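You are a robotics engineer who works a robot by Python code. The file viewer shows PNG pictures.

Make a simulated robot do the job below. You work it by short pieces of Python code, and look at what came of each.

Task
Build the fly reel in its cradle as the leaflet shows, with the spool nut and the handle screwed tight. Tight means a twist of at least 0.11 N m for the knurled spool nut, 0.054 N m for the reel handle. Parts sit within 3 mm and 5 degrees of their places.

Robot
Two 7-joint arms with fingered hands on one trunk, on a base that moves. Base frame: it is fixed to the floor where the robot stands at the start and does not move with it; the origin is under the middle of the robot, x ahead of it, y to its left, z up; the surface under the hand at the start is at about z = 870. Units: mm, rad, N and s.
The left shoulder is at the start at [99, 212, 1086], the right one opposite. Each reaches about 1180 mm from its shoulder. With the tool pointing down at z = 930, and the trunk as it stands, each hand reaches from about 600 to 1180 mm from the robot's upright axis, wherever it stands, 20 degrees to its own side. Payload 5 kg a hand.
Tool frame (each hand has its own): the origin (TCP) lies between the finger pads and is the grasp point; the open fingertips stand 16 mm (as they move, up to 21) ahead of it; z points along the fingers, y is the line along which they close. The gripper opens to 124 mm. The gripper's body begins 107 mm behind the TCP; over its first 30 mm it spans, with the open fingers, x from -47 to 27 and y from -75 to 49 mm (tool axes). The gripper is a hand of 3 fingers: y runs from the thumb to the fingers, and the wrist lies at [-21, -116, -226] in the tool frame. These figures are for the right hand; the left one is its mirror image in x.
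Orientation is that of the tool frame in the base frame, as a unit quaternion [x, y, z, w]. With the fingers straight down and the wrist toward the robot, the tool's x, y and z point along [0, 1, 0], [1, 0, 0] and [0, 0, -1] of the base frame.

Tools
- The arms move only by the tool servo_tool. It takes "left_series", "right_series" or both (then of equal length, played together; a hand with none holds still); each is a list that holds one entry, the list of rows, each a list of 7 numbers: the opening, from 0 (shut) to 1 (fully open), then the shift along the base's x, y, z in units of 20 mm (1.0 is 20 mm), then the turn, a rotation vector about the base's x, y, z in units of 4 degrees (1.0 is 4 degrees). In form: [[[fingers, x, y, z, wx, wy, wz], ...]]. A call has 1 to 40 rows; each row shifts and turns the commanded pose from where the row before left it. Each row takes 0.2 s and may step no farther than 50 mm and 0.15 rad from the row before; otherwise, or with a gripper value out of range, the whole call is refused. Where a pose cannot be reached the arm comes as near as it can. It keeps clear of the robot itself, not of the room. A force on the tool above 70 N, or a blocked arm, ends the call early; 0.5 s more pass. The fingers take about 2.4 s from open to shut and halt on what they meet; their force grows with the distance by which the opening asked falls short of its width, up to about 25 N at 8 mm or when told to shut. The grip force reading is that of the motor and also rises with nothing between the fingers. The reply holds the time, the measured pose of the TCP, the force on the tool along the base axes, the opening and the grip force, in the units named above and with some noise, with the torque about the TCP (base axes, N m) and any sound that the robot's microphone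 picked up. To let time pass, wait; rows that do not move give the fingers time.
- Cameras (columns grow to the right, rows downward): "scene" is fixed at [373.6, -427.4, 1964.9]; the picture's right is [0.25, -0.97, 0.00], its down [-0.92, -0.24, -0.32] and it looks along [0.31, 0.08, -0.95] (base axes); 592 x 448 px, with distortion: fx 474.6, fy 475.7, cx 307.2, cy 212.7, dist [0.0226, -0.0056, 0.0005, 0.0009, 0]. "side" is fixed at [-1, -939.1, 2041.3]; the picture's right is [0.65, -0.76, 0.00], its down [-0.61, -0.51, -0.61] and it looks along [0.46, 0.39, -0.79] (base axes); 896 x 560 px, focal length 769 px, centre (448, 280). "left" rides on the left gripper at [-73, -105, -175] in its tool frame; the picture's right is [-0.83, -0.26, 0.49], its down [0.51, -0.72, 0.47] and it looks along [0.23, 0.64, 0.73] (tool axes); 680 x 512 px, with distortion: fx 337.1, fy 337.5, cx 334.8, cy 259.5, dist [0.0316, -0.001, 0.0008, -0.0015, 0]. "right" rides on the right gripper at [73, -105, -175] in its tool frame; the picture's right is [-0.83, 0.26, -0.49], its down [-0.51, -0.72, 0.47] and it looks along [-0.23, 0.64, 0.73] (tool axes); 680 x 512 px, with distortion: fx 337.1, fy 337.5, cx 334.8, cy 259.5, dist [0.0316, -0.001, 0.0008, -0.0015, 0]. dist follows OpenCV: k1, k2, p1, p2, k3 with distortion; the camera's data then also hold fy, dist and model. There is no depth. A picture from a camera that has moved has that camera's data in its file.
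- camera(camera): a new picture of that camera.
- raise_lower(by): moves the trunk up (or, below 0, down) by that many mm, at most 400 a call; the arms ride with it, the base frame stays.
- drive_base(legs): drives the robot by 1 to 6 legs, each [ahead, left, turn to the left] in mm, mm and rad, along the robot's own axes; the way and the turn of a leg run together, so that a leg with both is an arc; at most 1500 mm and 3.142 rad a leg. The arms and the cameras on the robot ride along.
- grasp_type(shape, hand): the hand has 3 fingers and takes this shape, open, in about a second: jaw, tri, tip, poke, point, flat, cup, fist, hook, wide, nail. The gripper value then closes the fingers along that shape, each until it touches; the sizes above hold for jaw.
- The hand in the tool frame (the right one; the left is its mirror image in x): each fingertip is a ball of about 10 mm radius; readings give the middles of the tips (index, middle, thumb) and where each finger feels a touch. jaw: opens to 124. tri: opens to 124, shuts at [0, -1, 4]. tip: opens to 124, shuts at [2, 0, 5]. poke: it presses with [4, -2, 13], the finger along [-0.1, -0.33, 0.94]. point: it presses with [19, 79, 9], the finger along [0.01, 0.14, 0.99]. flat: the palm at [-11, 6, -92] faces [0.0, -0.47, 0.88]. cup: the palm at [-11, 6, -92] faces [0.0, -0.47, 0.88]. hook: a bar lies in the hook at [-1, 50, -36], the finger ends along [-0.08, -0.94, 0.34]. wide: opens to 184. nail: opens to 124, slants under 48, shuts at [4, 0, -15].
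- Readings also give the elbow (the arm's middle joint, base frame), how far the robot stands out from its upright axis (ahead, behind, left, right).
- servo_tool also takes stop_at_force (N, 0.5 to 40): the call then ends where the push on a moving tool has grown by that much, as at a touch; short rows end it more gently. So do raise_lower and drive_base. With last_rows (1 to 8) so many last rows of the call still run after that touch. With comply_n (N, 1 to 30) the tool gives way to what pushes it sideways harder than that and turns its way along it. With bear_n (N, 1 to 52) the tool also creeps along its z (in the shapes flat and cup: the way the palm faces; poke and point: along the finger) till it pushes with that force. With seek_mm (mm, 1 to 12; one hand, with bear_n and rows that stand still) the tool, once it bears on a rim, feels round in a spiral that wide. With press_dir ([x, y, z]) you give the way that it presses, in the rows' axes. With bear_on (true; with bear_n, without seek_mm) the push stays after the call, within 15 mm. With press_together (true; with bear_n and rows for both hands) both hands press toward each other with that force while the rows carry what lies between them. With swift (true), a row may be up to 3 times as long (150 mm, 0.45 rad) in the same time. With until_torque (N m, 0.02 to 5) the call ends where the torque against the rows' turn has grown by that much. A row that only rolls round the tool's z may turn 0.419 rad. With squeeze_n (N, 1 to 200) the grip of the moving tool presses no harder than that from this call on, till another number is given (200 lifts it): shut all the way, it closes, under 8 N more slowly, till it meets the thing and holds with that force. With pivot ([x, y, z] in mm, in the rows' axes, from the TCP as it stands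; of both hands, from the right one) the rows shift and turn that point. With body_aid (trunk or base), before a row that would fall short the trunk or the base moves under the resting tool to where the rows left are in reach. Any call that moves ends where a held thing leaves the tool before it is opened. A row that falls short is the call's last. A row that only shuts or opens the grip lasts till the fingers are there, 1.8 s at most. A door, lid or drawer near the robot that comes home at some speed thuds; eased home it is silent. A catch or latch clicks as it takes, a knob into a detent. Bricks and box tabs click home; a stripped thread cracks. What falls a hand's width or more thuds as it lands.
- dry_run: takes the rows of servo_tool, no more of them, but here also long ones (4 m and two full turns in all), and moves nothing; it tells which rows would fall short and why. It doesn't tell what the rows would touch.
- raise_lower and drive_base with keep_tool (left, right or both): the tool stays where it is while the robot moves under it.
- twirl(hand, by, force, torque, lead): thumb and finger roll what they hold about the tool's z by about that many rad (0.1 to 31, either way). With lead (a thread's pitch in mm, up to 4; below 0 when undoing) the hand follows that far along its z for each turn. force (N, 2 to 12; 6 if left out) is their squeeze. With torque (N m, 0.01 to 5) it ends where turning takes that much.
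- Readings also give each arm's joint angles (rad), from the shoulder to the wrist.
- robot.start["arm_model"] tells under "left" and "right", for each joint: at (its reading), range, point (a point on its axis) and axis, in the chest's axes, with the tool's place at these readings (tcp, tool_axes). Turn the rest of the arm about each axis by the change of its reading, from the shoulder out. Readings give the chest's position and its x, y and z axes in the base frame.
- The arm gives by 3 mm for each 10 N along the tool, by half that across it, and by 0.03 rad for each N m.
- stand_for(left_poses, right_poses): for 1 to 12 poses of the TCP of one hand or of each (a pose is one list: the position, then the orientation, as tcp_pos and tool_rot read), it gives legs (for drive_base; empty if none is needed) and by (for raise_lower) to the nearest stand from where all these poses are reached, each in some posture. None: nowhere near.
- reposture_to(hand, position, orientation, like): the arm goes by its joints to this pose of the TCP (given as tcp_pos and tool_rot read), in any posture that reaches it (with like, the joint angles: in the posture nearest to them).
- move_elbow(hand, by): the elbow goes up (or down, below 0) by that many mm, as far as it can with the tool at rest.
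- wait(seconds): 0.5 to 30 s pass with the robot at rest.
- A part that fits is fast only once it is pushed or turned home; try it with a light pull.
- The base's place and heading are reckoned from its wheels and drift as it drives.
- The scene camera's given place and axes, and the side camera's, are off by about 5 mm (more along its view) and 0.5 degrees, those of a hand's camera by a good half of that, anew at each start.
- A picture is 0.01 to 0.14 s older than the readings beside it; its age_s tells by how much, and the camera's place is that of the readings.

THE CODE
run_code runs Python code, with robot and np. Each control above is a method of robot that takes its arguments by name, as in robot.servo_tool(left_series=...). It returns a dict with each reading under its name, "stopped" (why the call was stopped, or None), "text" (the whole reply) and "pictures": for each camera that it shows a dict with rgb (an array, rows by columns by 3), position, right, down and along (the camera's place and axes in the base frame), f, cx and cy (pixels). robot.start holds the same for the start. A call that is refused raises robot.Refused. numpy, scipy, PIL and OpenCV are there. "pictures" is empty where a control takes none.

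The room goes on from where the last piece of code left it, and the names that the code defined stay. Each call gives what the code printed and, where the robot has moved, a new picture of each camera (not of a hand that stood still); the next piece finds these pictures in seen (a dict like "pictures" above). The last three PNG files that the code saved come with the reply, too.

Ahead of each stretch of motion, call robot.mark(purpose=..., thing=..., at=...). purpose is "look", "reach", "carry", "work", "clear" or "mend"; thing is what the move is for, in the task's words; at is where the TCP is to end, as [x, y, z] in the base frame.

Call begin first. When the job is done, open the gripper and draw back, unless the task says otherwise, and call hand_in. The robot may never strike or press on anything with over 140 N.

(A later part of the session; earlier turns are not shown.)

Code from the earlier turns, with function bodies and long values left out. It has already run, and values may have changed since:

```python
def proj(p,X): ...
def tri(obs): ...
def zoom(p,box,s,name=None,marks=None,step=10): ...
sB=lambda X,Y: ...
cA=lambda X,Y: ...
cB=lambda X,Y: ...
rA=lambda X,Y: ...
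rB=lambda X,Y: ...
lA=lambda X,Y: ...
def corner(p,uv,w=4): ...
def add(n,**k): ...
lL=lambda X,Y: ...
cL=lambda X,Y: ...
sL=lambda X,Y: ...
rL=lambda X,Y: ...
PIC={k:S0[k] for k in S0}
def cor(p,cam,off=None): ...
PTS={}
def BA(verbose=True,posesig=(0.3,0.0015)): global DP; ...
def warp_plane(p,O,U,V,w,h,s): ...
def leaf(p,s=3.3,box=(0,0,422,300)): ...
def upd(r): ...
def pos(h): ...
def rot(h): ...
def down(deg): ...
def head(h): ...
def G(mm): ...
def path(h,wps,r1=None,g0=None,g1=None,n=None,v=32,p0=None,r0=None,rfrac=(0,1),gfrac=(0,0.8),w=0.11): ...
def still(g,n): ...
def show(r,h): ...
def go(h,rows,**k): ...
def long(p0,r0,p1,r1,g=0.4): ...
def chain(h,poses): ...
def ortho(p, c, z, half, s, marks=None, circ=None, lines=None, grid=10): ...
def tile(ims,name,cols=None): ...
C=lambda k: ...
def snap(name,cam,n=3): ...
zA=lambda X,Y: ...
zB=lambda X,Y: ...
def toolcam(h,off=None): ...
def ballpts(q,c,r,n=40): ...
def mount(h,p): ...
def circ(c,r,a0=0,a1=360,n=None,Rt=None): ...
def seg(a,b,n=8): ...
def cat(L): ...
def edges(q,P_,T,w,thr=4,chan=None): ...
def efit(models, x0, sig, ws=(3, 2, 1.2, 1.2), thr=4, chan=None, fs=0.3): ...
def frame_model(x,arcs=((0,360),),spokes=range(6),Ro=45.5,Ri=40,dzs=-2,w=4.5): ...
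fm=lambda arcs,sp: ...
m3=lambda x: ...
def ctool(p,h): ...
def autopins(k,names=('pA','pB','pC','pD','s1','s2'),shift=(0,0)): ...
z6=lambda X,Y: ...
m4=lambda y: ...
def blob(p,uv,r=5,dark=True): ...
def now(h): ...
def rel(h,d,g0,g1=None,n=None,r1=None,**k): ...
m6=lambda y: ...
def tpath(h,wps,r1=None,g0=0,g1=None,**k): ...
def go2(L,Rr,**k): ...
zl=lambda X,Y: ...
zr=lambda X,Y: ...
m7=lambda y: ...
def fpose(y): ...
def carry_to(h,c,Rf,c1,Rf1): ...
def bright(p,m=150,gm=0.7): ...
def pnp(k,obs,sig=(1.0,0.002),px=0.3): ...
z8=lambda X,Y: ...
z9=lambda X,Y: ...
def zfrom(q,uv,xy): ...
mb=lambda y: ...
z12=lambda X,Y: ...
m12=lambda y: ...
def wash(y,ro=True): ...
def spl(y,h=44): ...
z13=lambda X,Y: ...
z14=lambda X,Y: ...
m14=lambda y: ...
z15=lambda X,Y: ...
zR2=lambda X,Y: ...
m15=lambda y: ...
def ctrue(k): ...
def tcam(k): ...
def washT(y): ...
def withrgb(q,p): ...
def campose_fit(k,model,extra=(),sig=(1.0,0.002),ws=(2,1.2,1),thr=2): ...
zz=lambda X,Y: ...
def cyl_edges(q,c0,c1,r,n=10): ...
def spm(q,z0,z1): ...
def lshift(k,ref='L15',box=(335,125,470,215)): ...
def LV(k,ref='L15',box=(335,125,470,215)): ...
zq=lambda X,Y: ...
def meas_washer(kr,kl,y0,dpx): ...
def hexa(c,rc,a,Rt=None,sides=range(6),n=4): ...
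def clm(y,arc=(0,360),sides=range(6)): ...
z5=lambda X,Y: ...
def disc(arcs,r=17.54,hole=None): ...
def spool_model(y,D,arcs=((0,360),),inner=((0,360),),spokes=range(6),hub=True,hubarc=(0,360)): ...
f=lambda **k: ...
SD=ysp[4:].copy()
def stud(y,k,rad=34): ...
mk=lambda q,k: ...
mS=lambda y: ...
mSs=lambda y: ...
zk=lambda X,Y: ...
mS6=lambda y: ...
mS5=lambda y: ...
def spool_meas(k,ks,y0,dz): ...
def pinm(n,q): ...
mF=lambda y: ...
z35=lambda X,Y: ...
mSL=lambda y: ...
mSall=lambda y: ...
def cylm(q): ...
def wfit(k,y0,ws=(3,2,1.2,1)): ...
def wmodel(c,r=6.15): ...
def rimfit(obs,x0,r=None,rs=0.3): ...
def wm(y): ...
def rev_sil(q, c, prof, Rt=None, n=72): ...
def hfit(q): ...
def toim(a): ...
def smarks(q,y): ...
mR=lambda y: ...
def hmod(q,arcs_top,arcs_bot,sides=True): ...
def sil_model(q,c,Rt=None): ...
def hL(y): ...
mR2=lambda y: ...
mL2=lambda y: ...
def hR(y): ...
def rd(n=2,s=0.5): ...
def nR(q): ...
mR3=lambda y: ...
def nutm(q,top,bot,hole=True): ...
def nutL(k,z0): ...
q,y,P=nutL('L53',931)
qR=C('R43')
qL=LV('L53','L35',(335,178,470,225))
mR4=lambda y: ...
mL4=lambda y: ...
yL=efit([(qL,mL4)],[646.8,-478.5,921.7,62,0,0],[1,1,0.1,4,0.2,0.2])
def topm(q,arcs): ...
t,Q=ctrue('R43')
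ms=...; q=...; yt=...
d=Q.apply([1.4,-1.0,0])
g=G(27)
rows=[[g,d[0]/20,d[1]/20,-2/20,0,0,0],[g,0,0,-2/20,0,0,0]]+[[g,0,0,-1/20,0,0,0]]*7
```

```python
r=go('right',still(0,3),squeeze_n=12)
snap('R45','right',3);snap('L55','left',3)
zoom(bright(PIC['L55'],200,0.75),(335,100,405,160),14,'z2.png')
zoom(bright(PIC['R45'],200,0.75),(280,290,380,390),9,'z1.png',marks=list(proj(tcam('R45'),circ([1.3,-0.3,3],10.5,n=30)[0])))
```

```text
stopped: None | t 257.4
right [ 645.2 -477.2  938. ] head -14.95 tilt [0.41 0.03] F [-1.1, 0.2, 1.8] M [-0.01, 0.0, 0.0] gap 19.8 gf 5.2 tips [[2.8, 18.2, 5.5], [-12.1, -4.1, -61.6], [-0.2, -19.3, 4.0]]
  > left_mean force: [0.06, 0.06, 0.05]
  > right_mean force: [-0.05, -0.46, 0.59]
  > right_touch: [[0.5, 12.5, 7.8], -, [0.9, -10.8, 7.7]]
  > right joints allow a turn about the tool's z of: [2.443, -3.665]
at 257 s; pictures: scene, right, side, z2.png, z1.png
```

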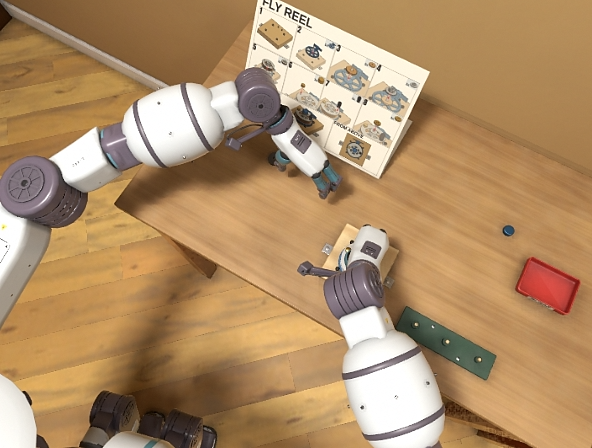

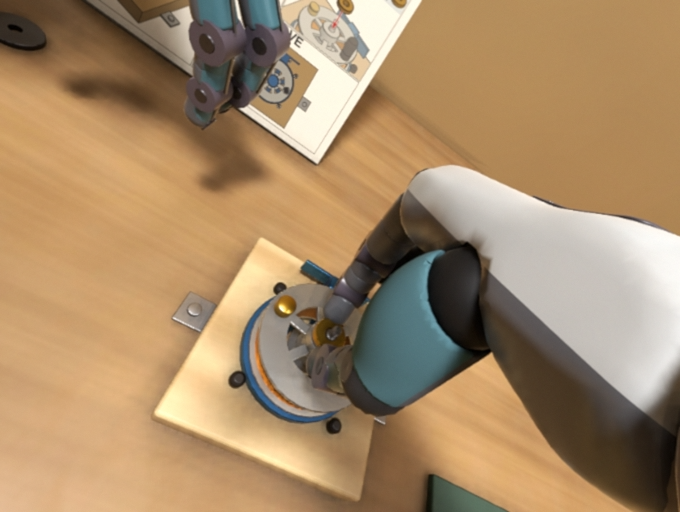

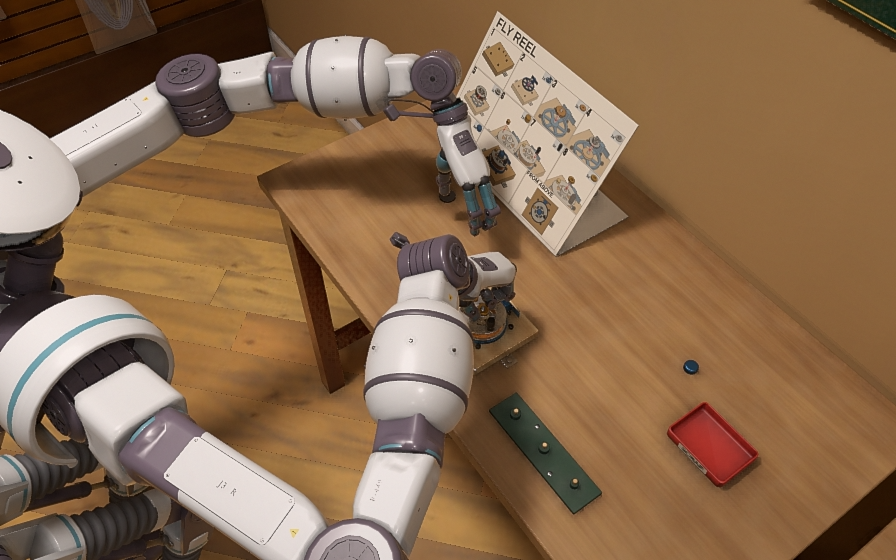

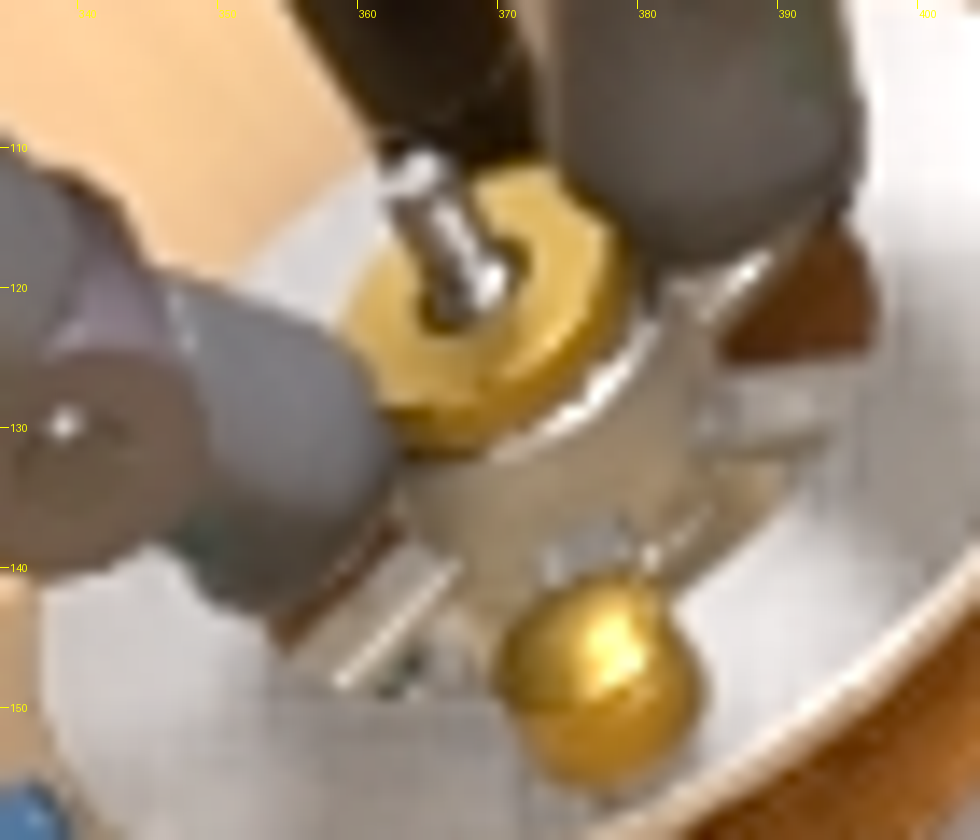

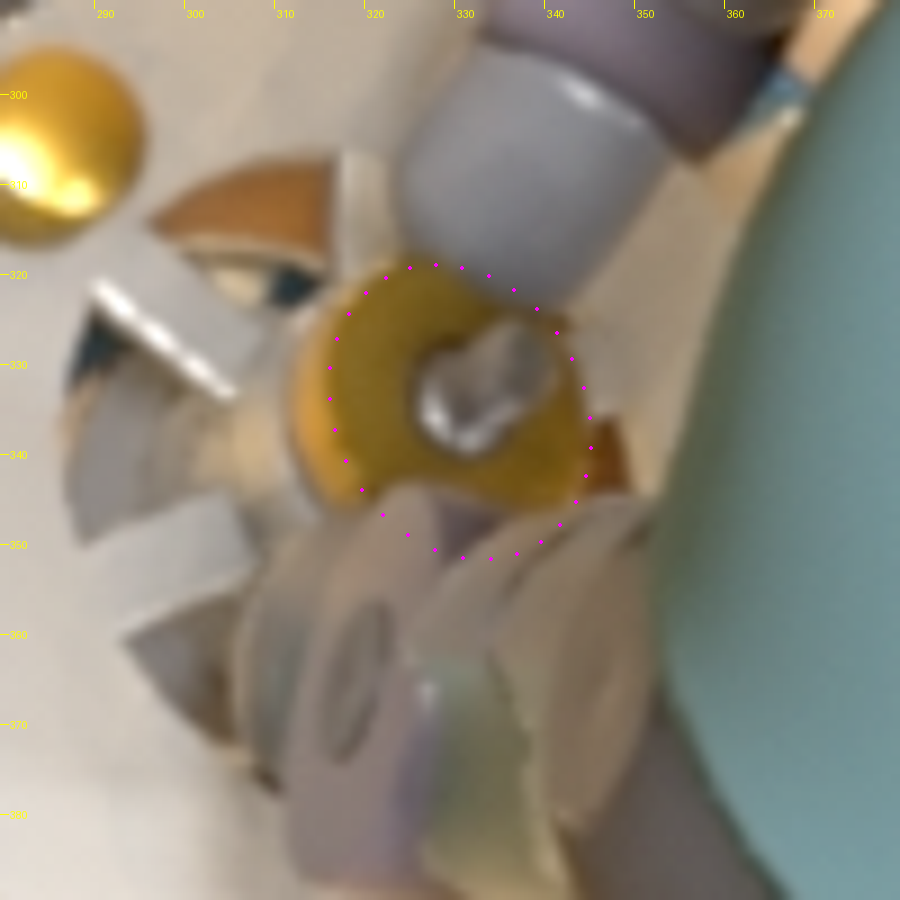

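```python
robot.mark(purpose="work",thing="screw the spool nut tight",at=[645.5,-477.5,938.5])
piv=rot('right').apply([1.3,0.2,0])
r=go('right',[[0,0,0,0,0,0,-2.5/4]]*14,until_torque=0.15,pivot=list(piv))
F,M,x=rd(2); print('F',F,'M',M); show(x,'right')
snap('R46','right',3);snap('L56','left',3)
zoom(bright(PIC['L56'],200,0.75),(320,80,430,180),9,'z2.png')
zoom(bright(PIC['R46'],200,0.75),(240,260,400,400),6,'z1.png')
```

```text
stopped: None | t 260.7
right [ 645.8 -476.8  939.6] head -49.87 tilt [-0.1 -0.4] F [0.1, -0.8, 2.8] M [-0.01, 0.0, -0.01] gap 15.5 gf 12.3 tips [[3.2, 16.0, 5.0], [-12.6, -3.2, -67.3], [1.0, -16.2, 4.0]]
  > right_touch: [[2.4, 11.1, 5.7], -, [1.3, -9.9, 5.7]]
  > right joints allow a turn about the tool's z of: [1.92, -4.363]
F [ 0.47 -0.23  2.82] M [0.01 0.01 0.01]
stopped: None | t 261.7
right [ 645.8 -476.9  939.5] head -49.87 tilt [-0.1 -0.4] F [0.8, -0.8, 2.9] M [-0.04, 0.01, 0.0] gap 14.7 gf 12.4 tips [[3.2, 16.0, 5.0], [-11.6, -2.3, -70.3], [1.0, -16.2, 4.0]]
  > left_mean force: [-0.03, 0.23, 0.11]
  > right_mean force: [0.32, -0.05, 2.84]
  > right_touch: [[3.6, 10.5, 5.3], -, [1.2, -10.0, 4.4]]
at 262 s; pictures: scene, right, side, z2.png, z1.png
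```

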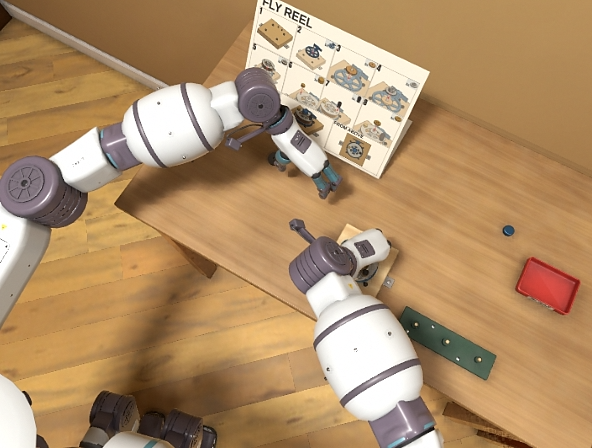

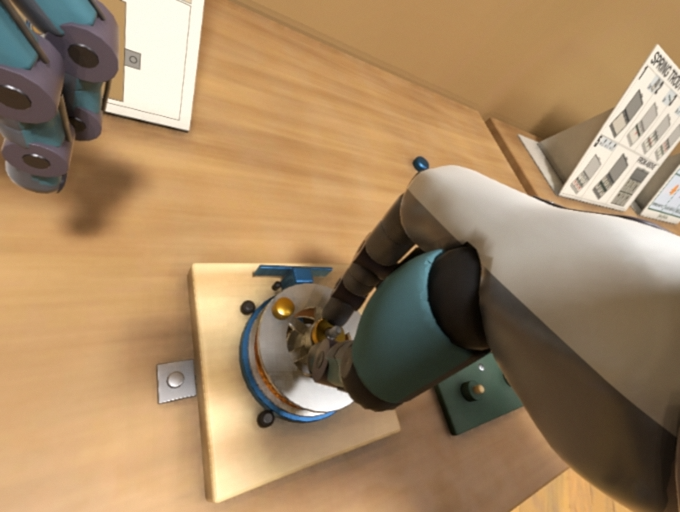

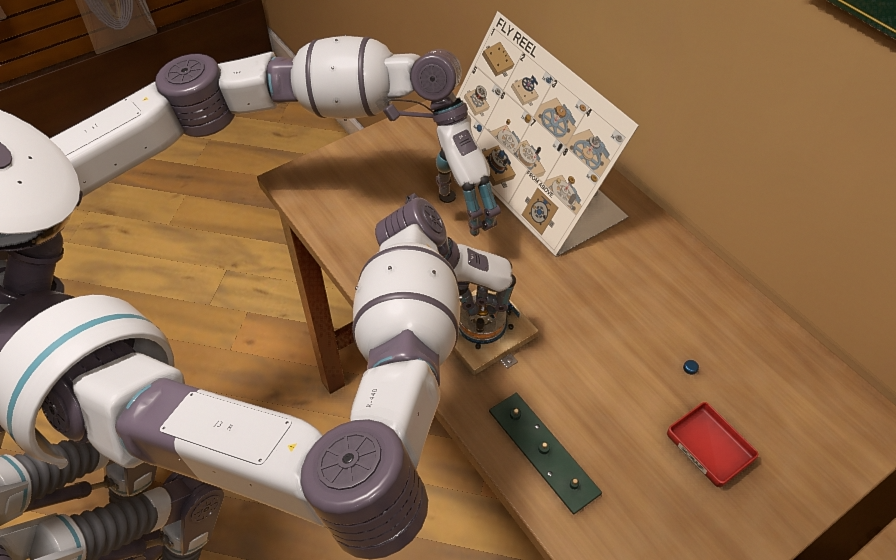

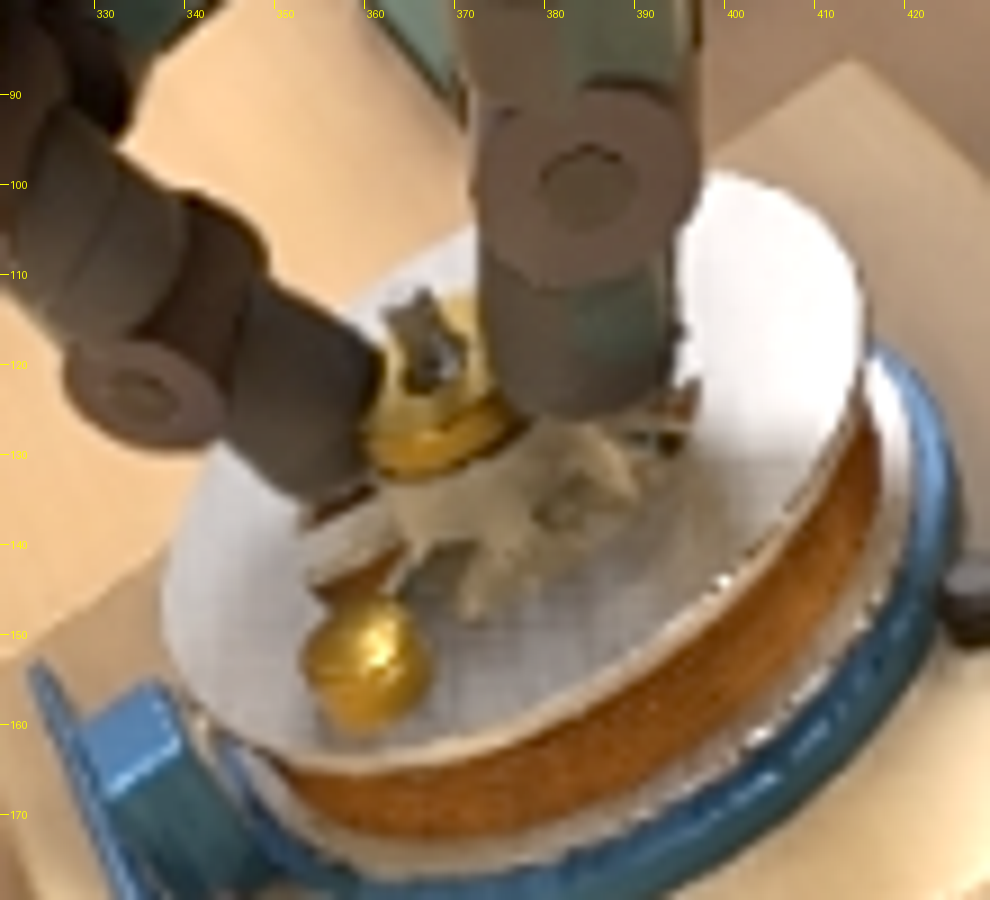

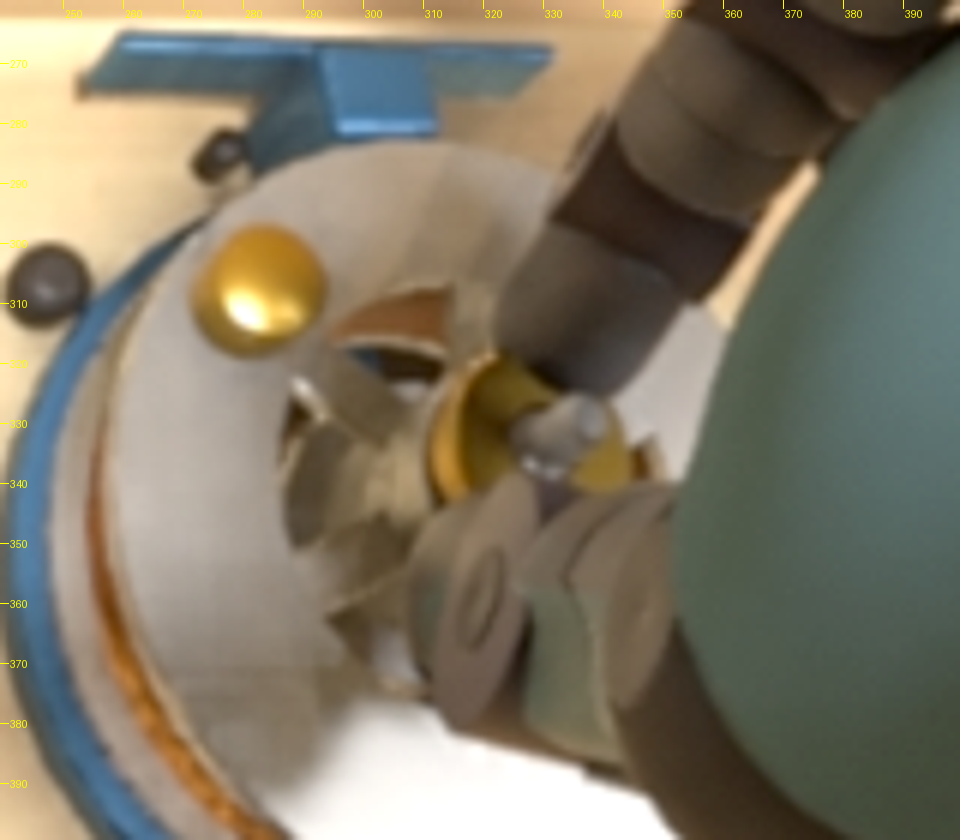

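```python
robot.mark(purpose="work",thing="spool nut: try it with a light pull",at=[645.8,-476.9,942])
r=go('right',[[0,0,0,1.0/20,0,0,0]]*4+still(0,5))
snap('R47','right',3);snap('L57','left',3)
tile([zoom(bright(PIC[k],200,0.75),(315,90,435,200),7) for k in ('L56','L57')],'z2.png',2)
tile([zoom(bright(PIC[k],200,0.75),(240,260,380,400),6) for k in ('R46','R47')],'z1.png',2)
```

```text
stopped: None | t 263.6
right [ 645.4 -478.5  942.1] head -49.76 tilt [-0.06 -0.51] F [0.2, 0.1, -0.4] M [0.02, 0.0, 0.02] gap 14.5 gf 12.2 tips [[2.4, 14.8, 4.6], [-11.6, -2.3, -70.3], [1.0, -16.2, 4.0]]
  > left_mean force: [-0.13, 0.01, -0.21]
  > right_mean force: [-0.25, -0.24, -0.13]
  > right_touch: [[2.8, 9.5, 3.7], -, [1.4, -10.3, 2.8]]
  > right joints allow a turn about the tool's z of: [1.92, -4.363]
at 264 s; pictures: scene, right, side, z2.png, z1.png
```

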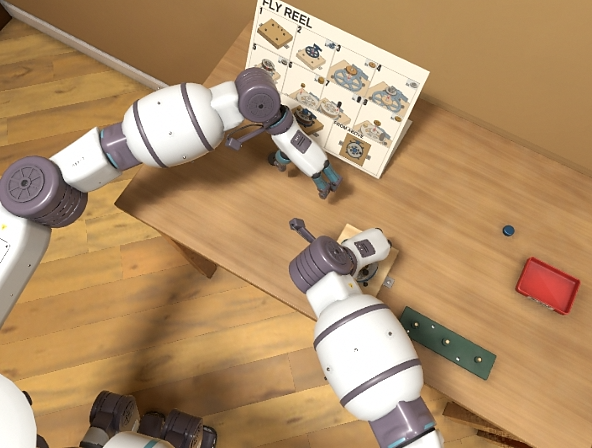

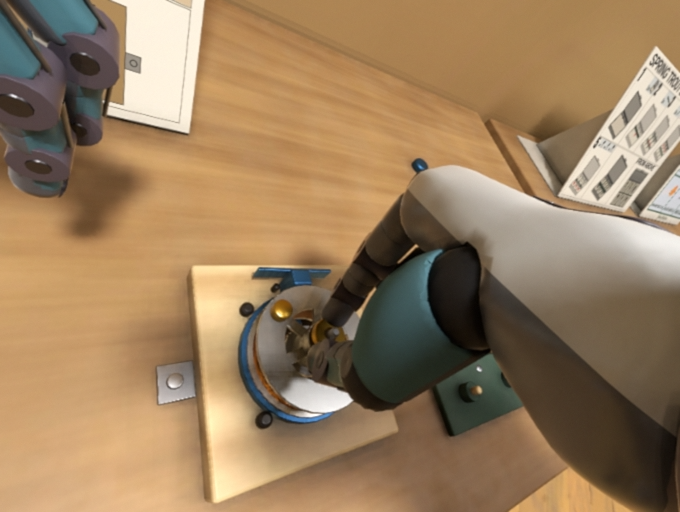

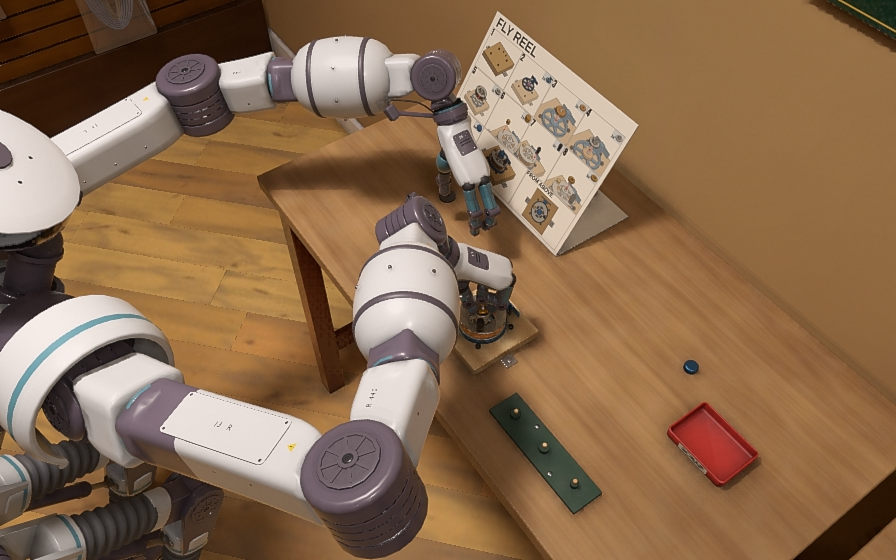

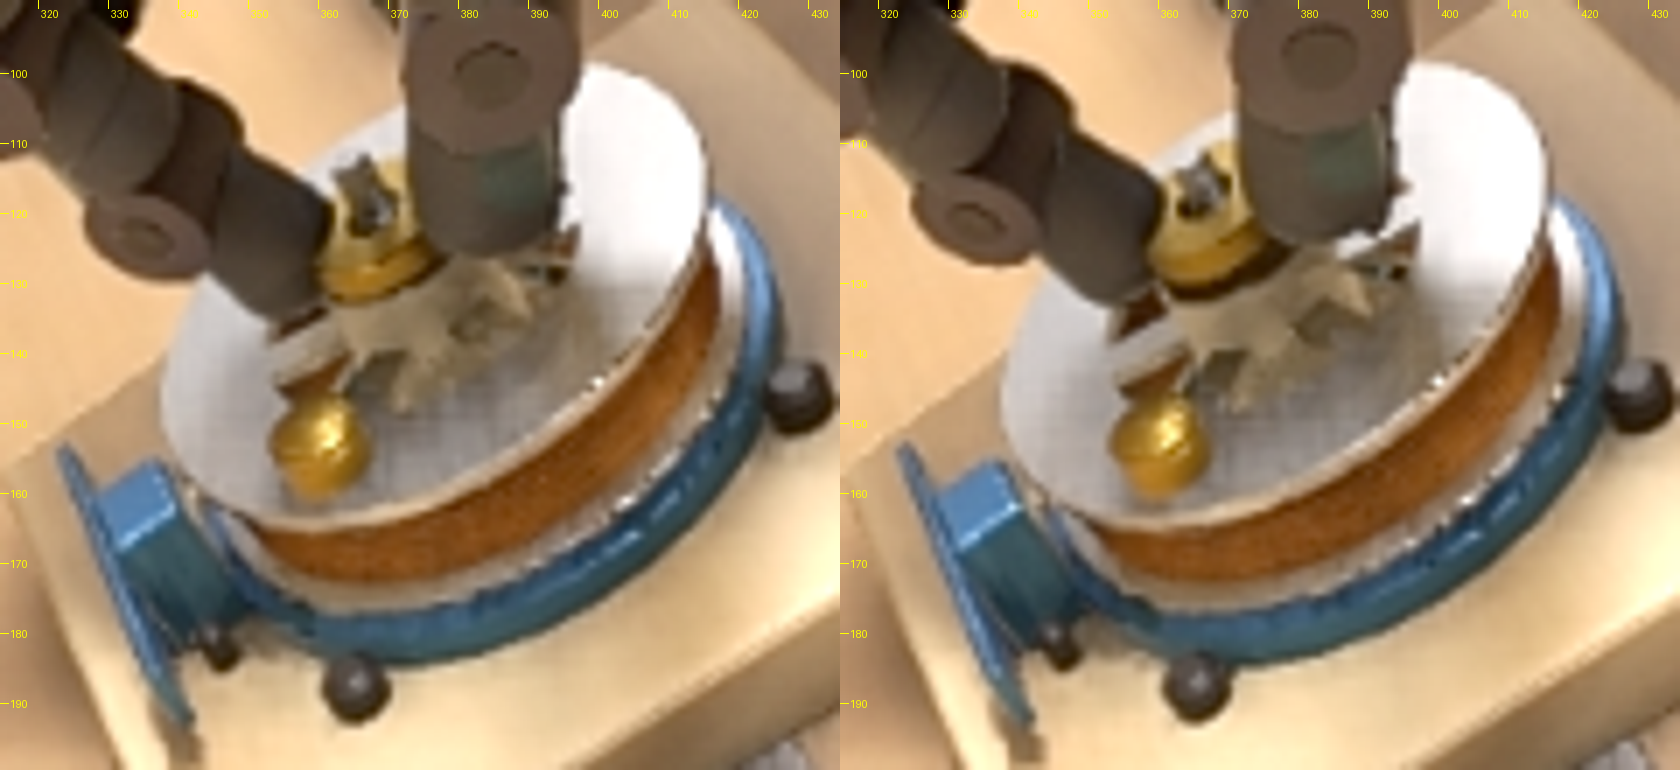

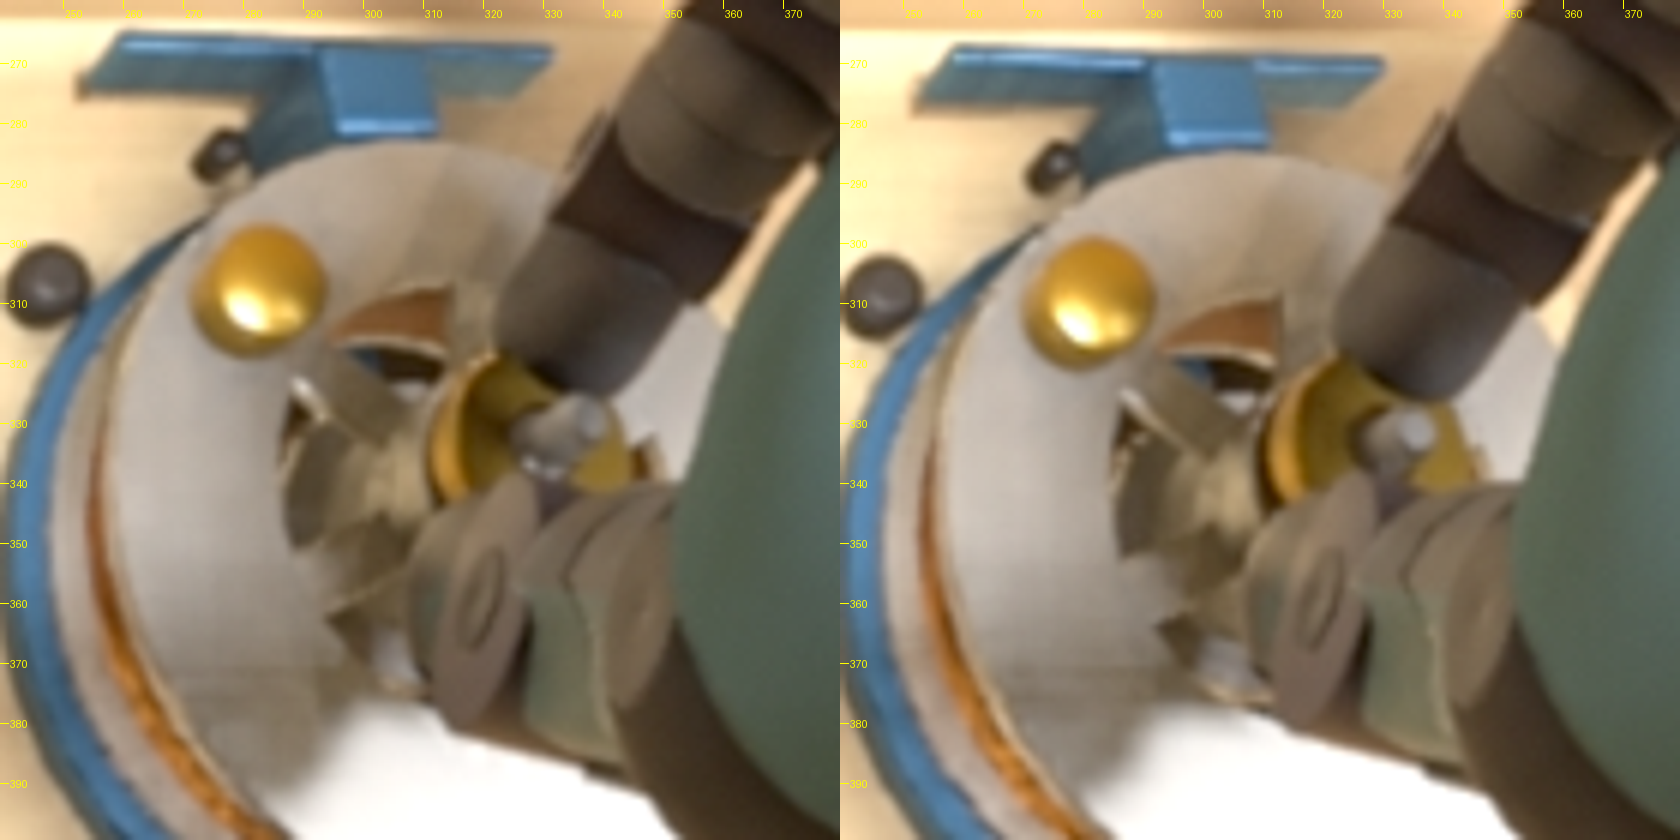

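```python
robot.mark(purpose="mend",thing="spool nut: set it on the start of its thread again",at=[646,-478.5,942])
piv=rot('right').apply([1.5,-0.2,0])
n=6
rows=[[0,0,0,dz/20,0,0,a/4] for dz,a in zip([1.5,2,1.5,0.5,0,0],[3,7,8,8,7,3])]
r=go('right',rows,pivot=list(piv))
snap('R48','right',3);snap('L58','left',3)
def nutboth(kR,kL,z0,yaw):
    qR=C(kR); qL=LV(kL,'L35',(335,178,470,225))
    return qR,qL
q,y,P=nutL('L58',938)
zoom(bright(q,200,0.75),(335,90,405,160),13,'z2.png',marks=list(P))
zoom(bright(PIC['R48'],200,0.75),(280,290,380,390),9,'z1.png')
```

```text
stopped: None | t 265.1
right [ 646.7 -477.6  948.6] head -13.81 tilt [-0.04 -0.32] F [0.2, 0.0, -0.1] M [-0.07, -0.02, -0.01] gap 14.5 gf 11.9 tips [[2.4, 14.8, 4.6], [-11.6, -2.3, -70.3], [1.0, -16.2, 4.0]]
  > right_touch: [[2.4, 10.3, 3.6], -, [1.1, -10.3, 2.8]]
  > right joints allow a turn about the tool's z of: [2.443, -3.665]
fit [ 647.29 -479.    938.6    -0.21    0.31    4.28] +- [0.26 0.2  0.18 0.83 1.02 0.1 ] n 32 med|r| 0.41
at 265 s; pictures: scene, right, side, z2.png, z1.png
```

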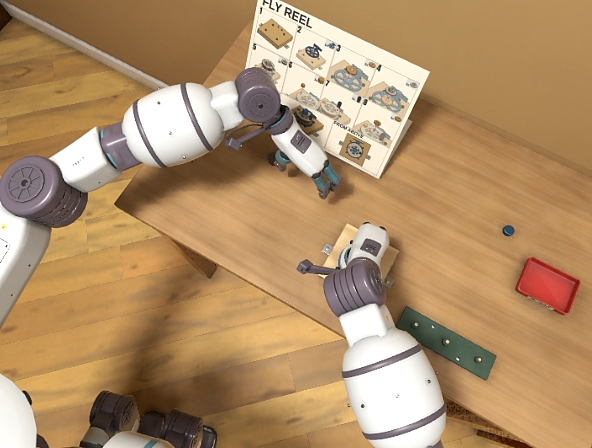

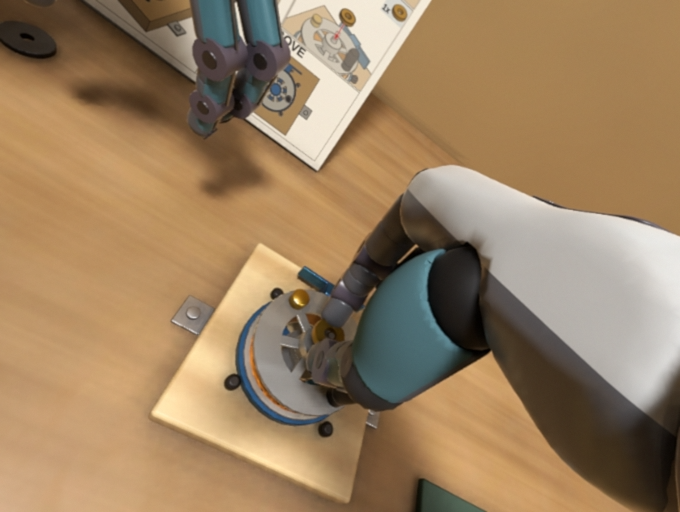

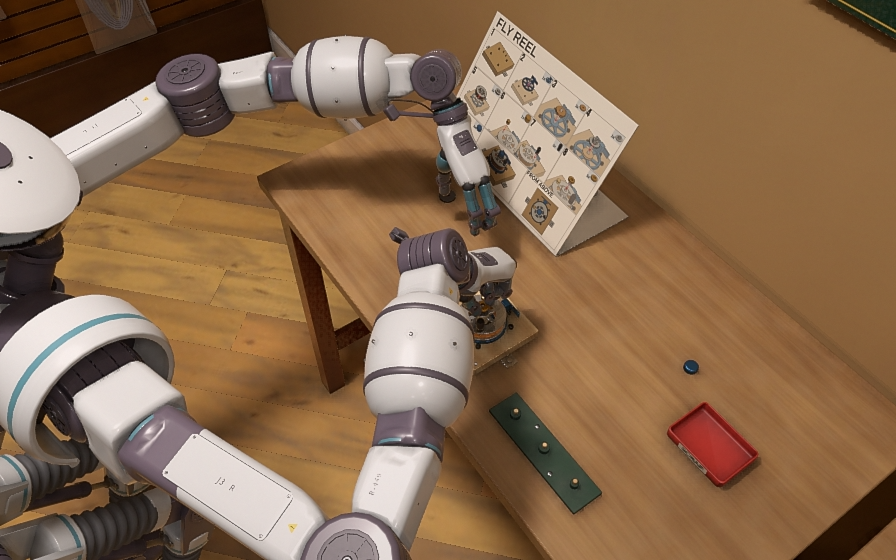

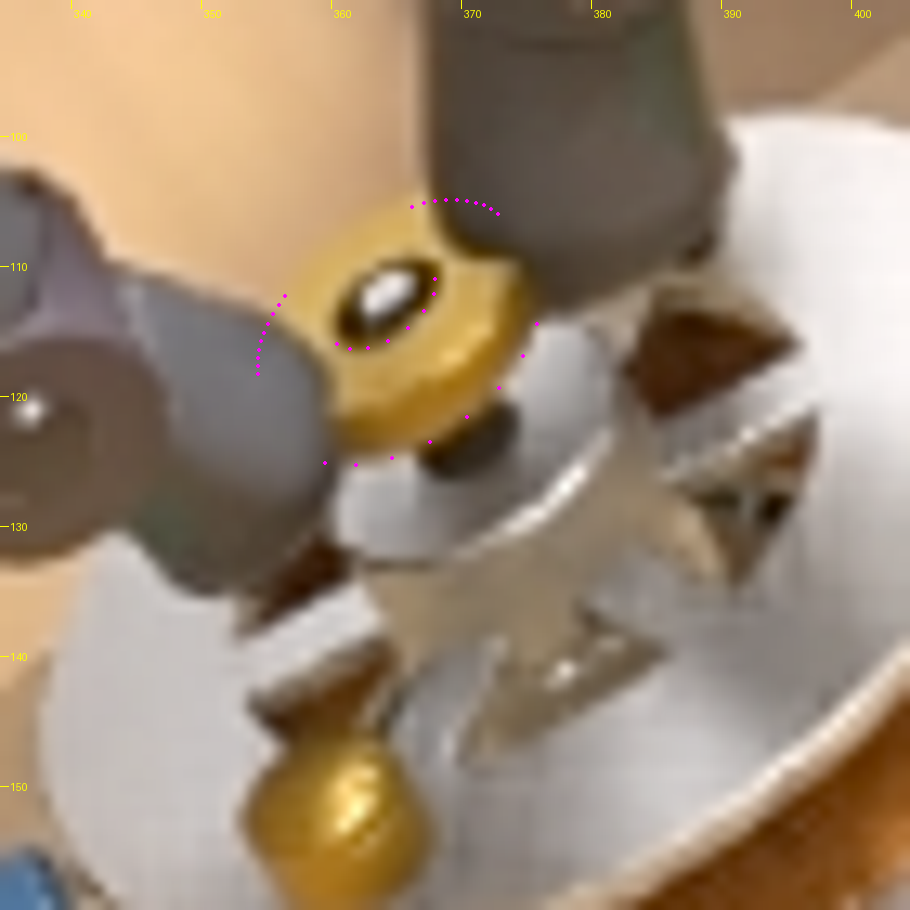

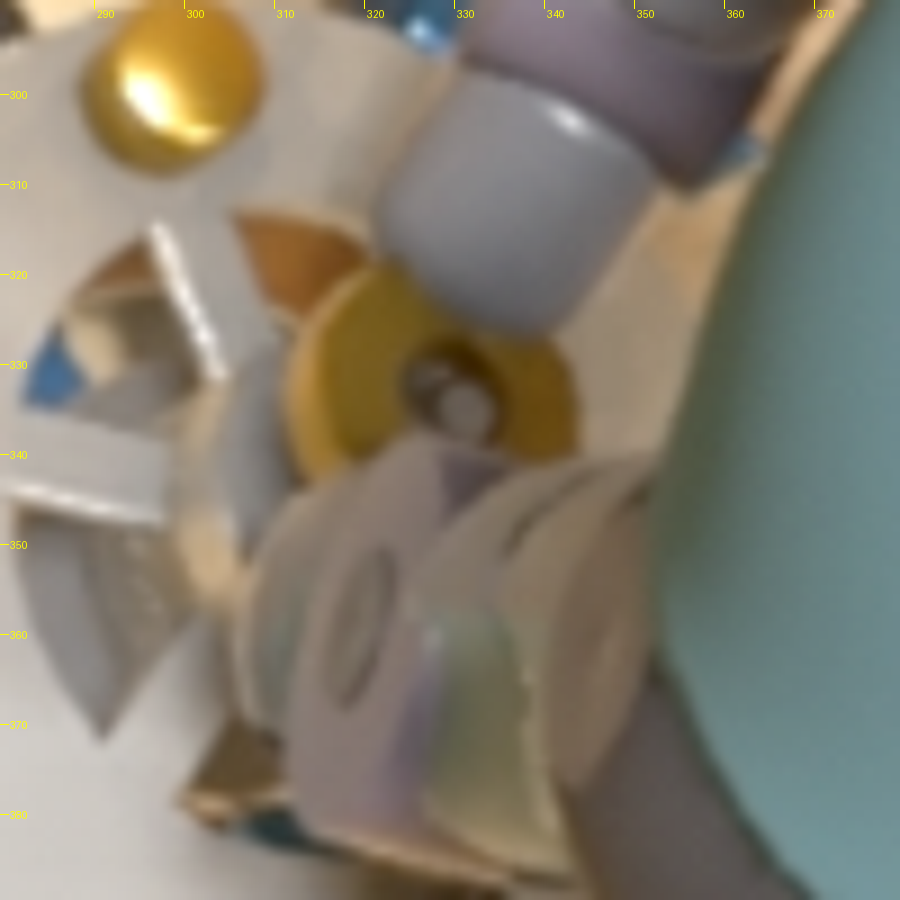

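```python
qR=C('R48'); qL=LV('L58','L35',(335,178,470,225))
for n in ('pA','pC','pD','tabL'): print(n,proj(qR,PTS[n]).round(1))
ims=[]
for n in ('pA','pC','pD','tabL'):
    u=proj(qR,PTS[n])[0]; ims.append(zoom(PIC['R48'],(u[0]-14,u[1]-14,u[0]+14,u[1]+14),10,marks=[u],step=5))
tile(ims,'z3.png',4)
ms=[nutm(qR,[(200,260),(100,140)],[(-80,0)]),nutm(qL,[(150,210)],[(-50,50)])]
yn=efit(ms,[647,-477.8,939.3,0,0,4.28],[2,2,2,6,6,0.1])
zoom(bright(qR,200,0.75),(300,305,360,365),15,'z1.png',marks=list(proj(qR,ms[0][1](yn)[0])))
zoom(bright(qL,200,0.75),(340,90,385,135),20,'z2.png',marks=list(proj(qL,ms[1][1](yn)[0])))
print(tri([(qR,(331.2,335.2)),(qL,(364.0,112.4))]) if True else None)
```

```text
pA [[279.1 294. ]]
pC [[235.6 381.7]]
pD [[328.3 428.7]]
tabL [[193.7 313.2]]
fit [ 645.02 -477.52  938.86    5.65   14.43    3.76] +- [0.15 0.19 0.21 1.07 1.15 0.11] n 69 med|r| 0.39
(array([ 647.27, -475.98,  945.18]), [array([ 1.27, -0.91]), array([0.99, 0.21])])
at 265 s; pictures: z3.png, z1.png, z2.png
```

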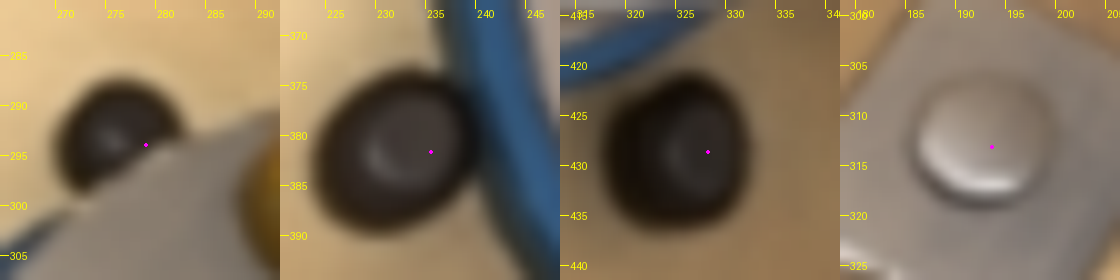

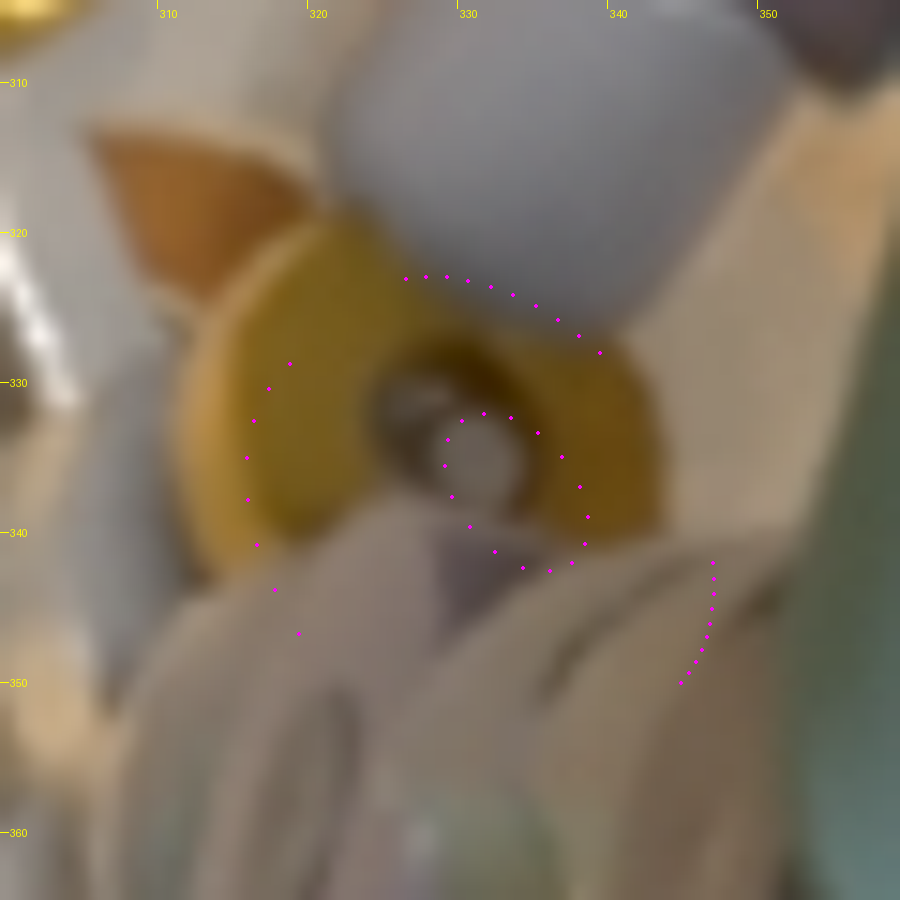

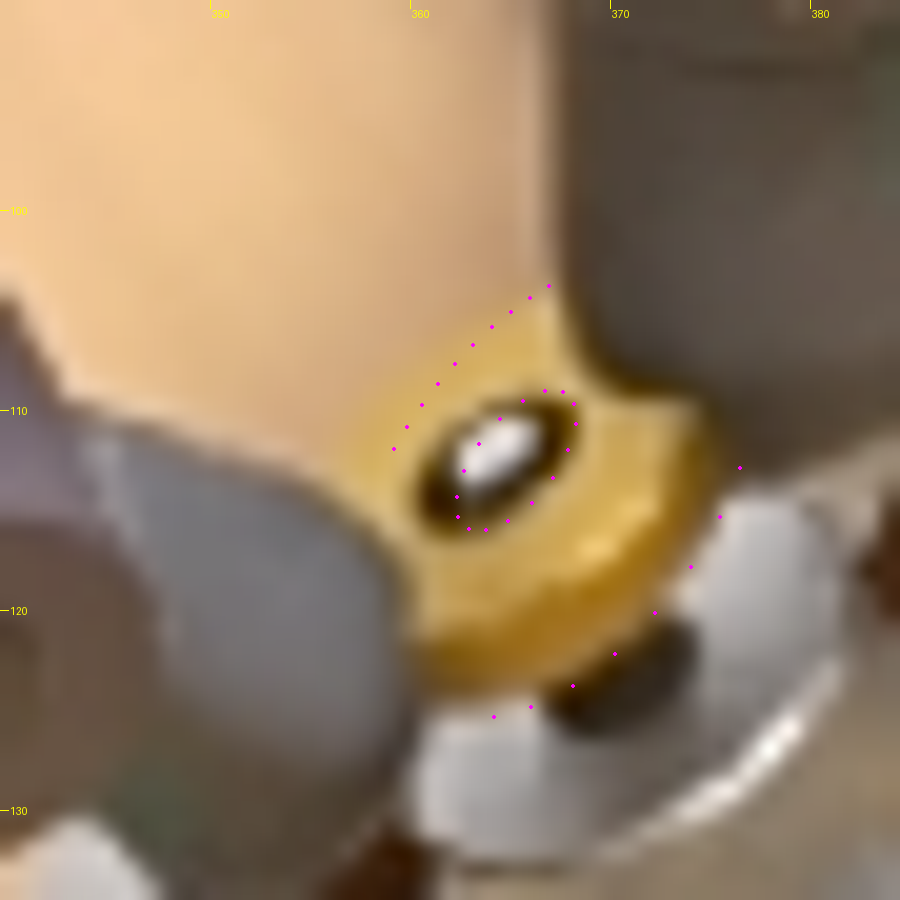

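```python
pnp('R48',[('pA',(276.3,293.5)),('pC',(232.4,381.6)),('pD',(325.3,428.6))])
qR=C('R48')
print(tri([(qR,(331.2,335.2)),(qL,(364.2,112.0))]), tri([(qR,(329.6,333.5)),(qL,(364.3,112.8))]))
ms=[nutm(qR,[(215,260),(100,140)],[(-80,0)],hole=False),nutm(qL,[(150,210)],[(-50,50)])]
c=tri([(qR,(329.6,333.5)),(qL,(364.3,112.8))])[0]
yn=efit(ms,[c[0],c[1],c[2]-5,0,0,4.28],[2,2,2,6,6,0.1],ws=(2,1.2,1.2))
zoom(bright(qR,200,0.75),(300,305,360,365),15,'z1.png',marks=list(proj(qR,np.vstack([ms[0][1](yn)[0],circ(yn[:3]+[0,0,5],4.28,n=16)[0]]))))
zoom(bright(qL,200,0.75),(340,90,385,135),20,'z2.png',marks=list(proj(qL,ms[1][1](yn)[0])))
t,Q=ctrue('R48');print(t,Q.inv().apply(yn[:3]-t))
```

```text
R48 dp [1.62 0.22 0.41] [-0.02  0.09 -0.02] res [ 0.1  0.2 -0.1 -0.1  0.1 -0. ]
(array([ 646.98, -477.6 ,  945.07]), [array([ 0.22, -0.16]), array([0.17, 0.04])]) (array([ 647.73, -476.27,  945.22]), [array([ 0.21, -0.15]), array([0.16, 0.04])])
fit [ 647.59 -476.06  940.63   -0.99    2.99    4.27] +- [0.14 0.12 0.13 0.87 1.47 0.08] n 61 med|r| 0.16
[ 646.24 -477.7   949.64] [1.96 0.89 9.01]
at 265 s; pictures: z1.png, z2.png
```

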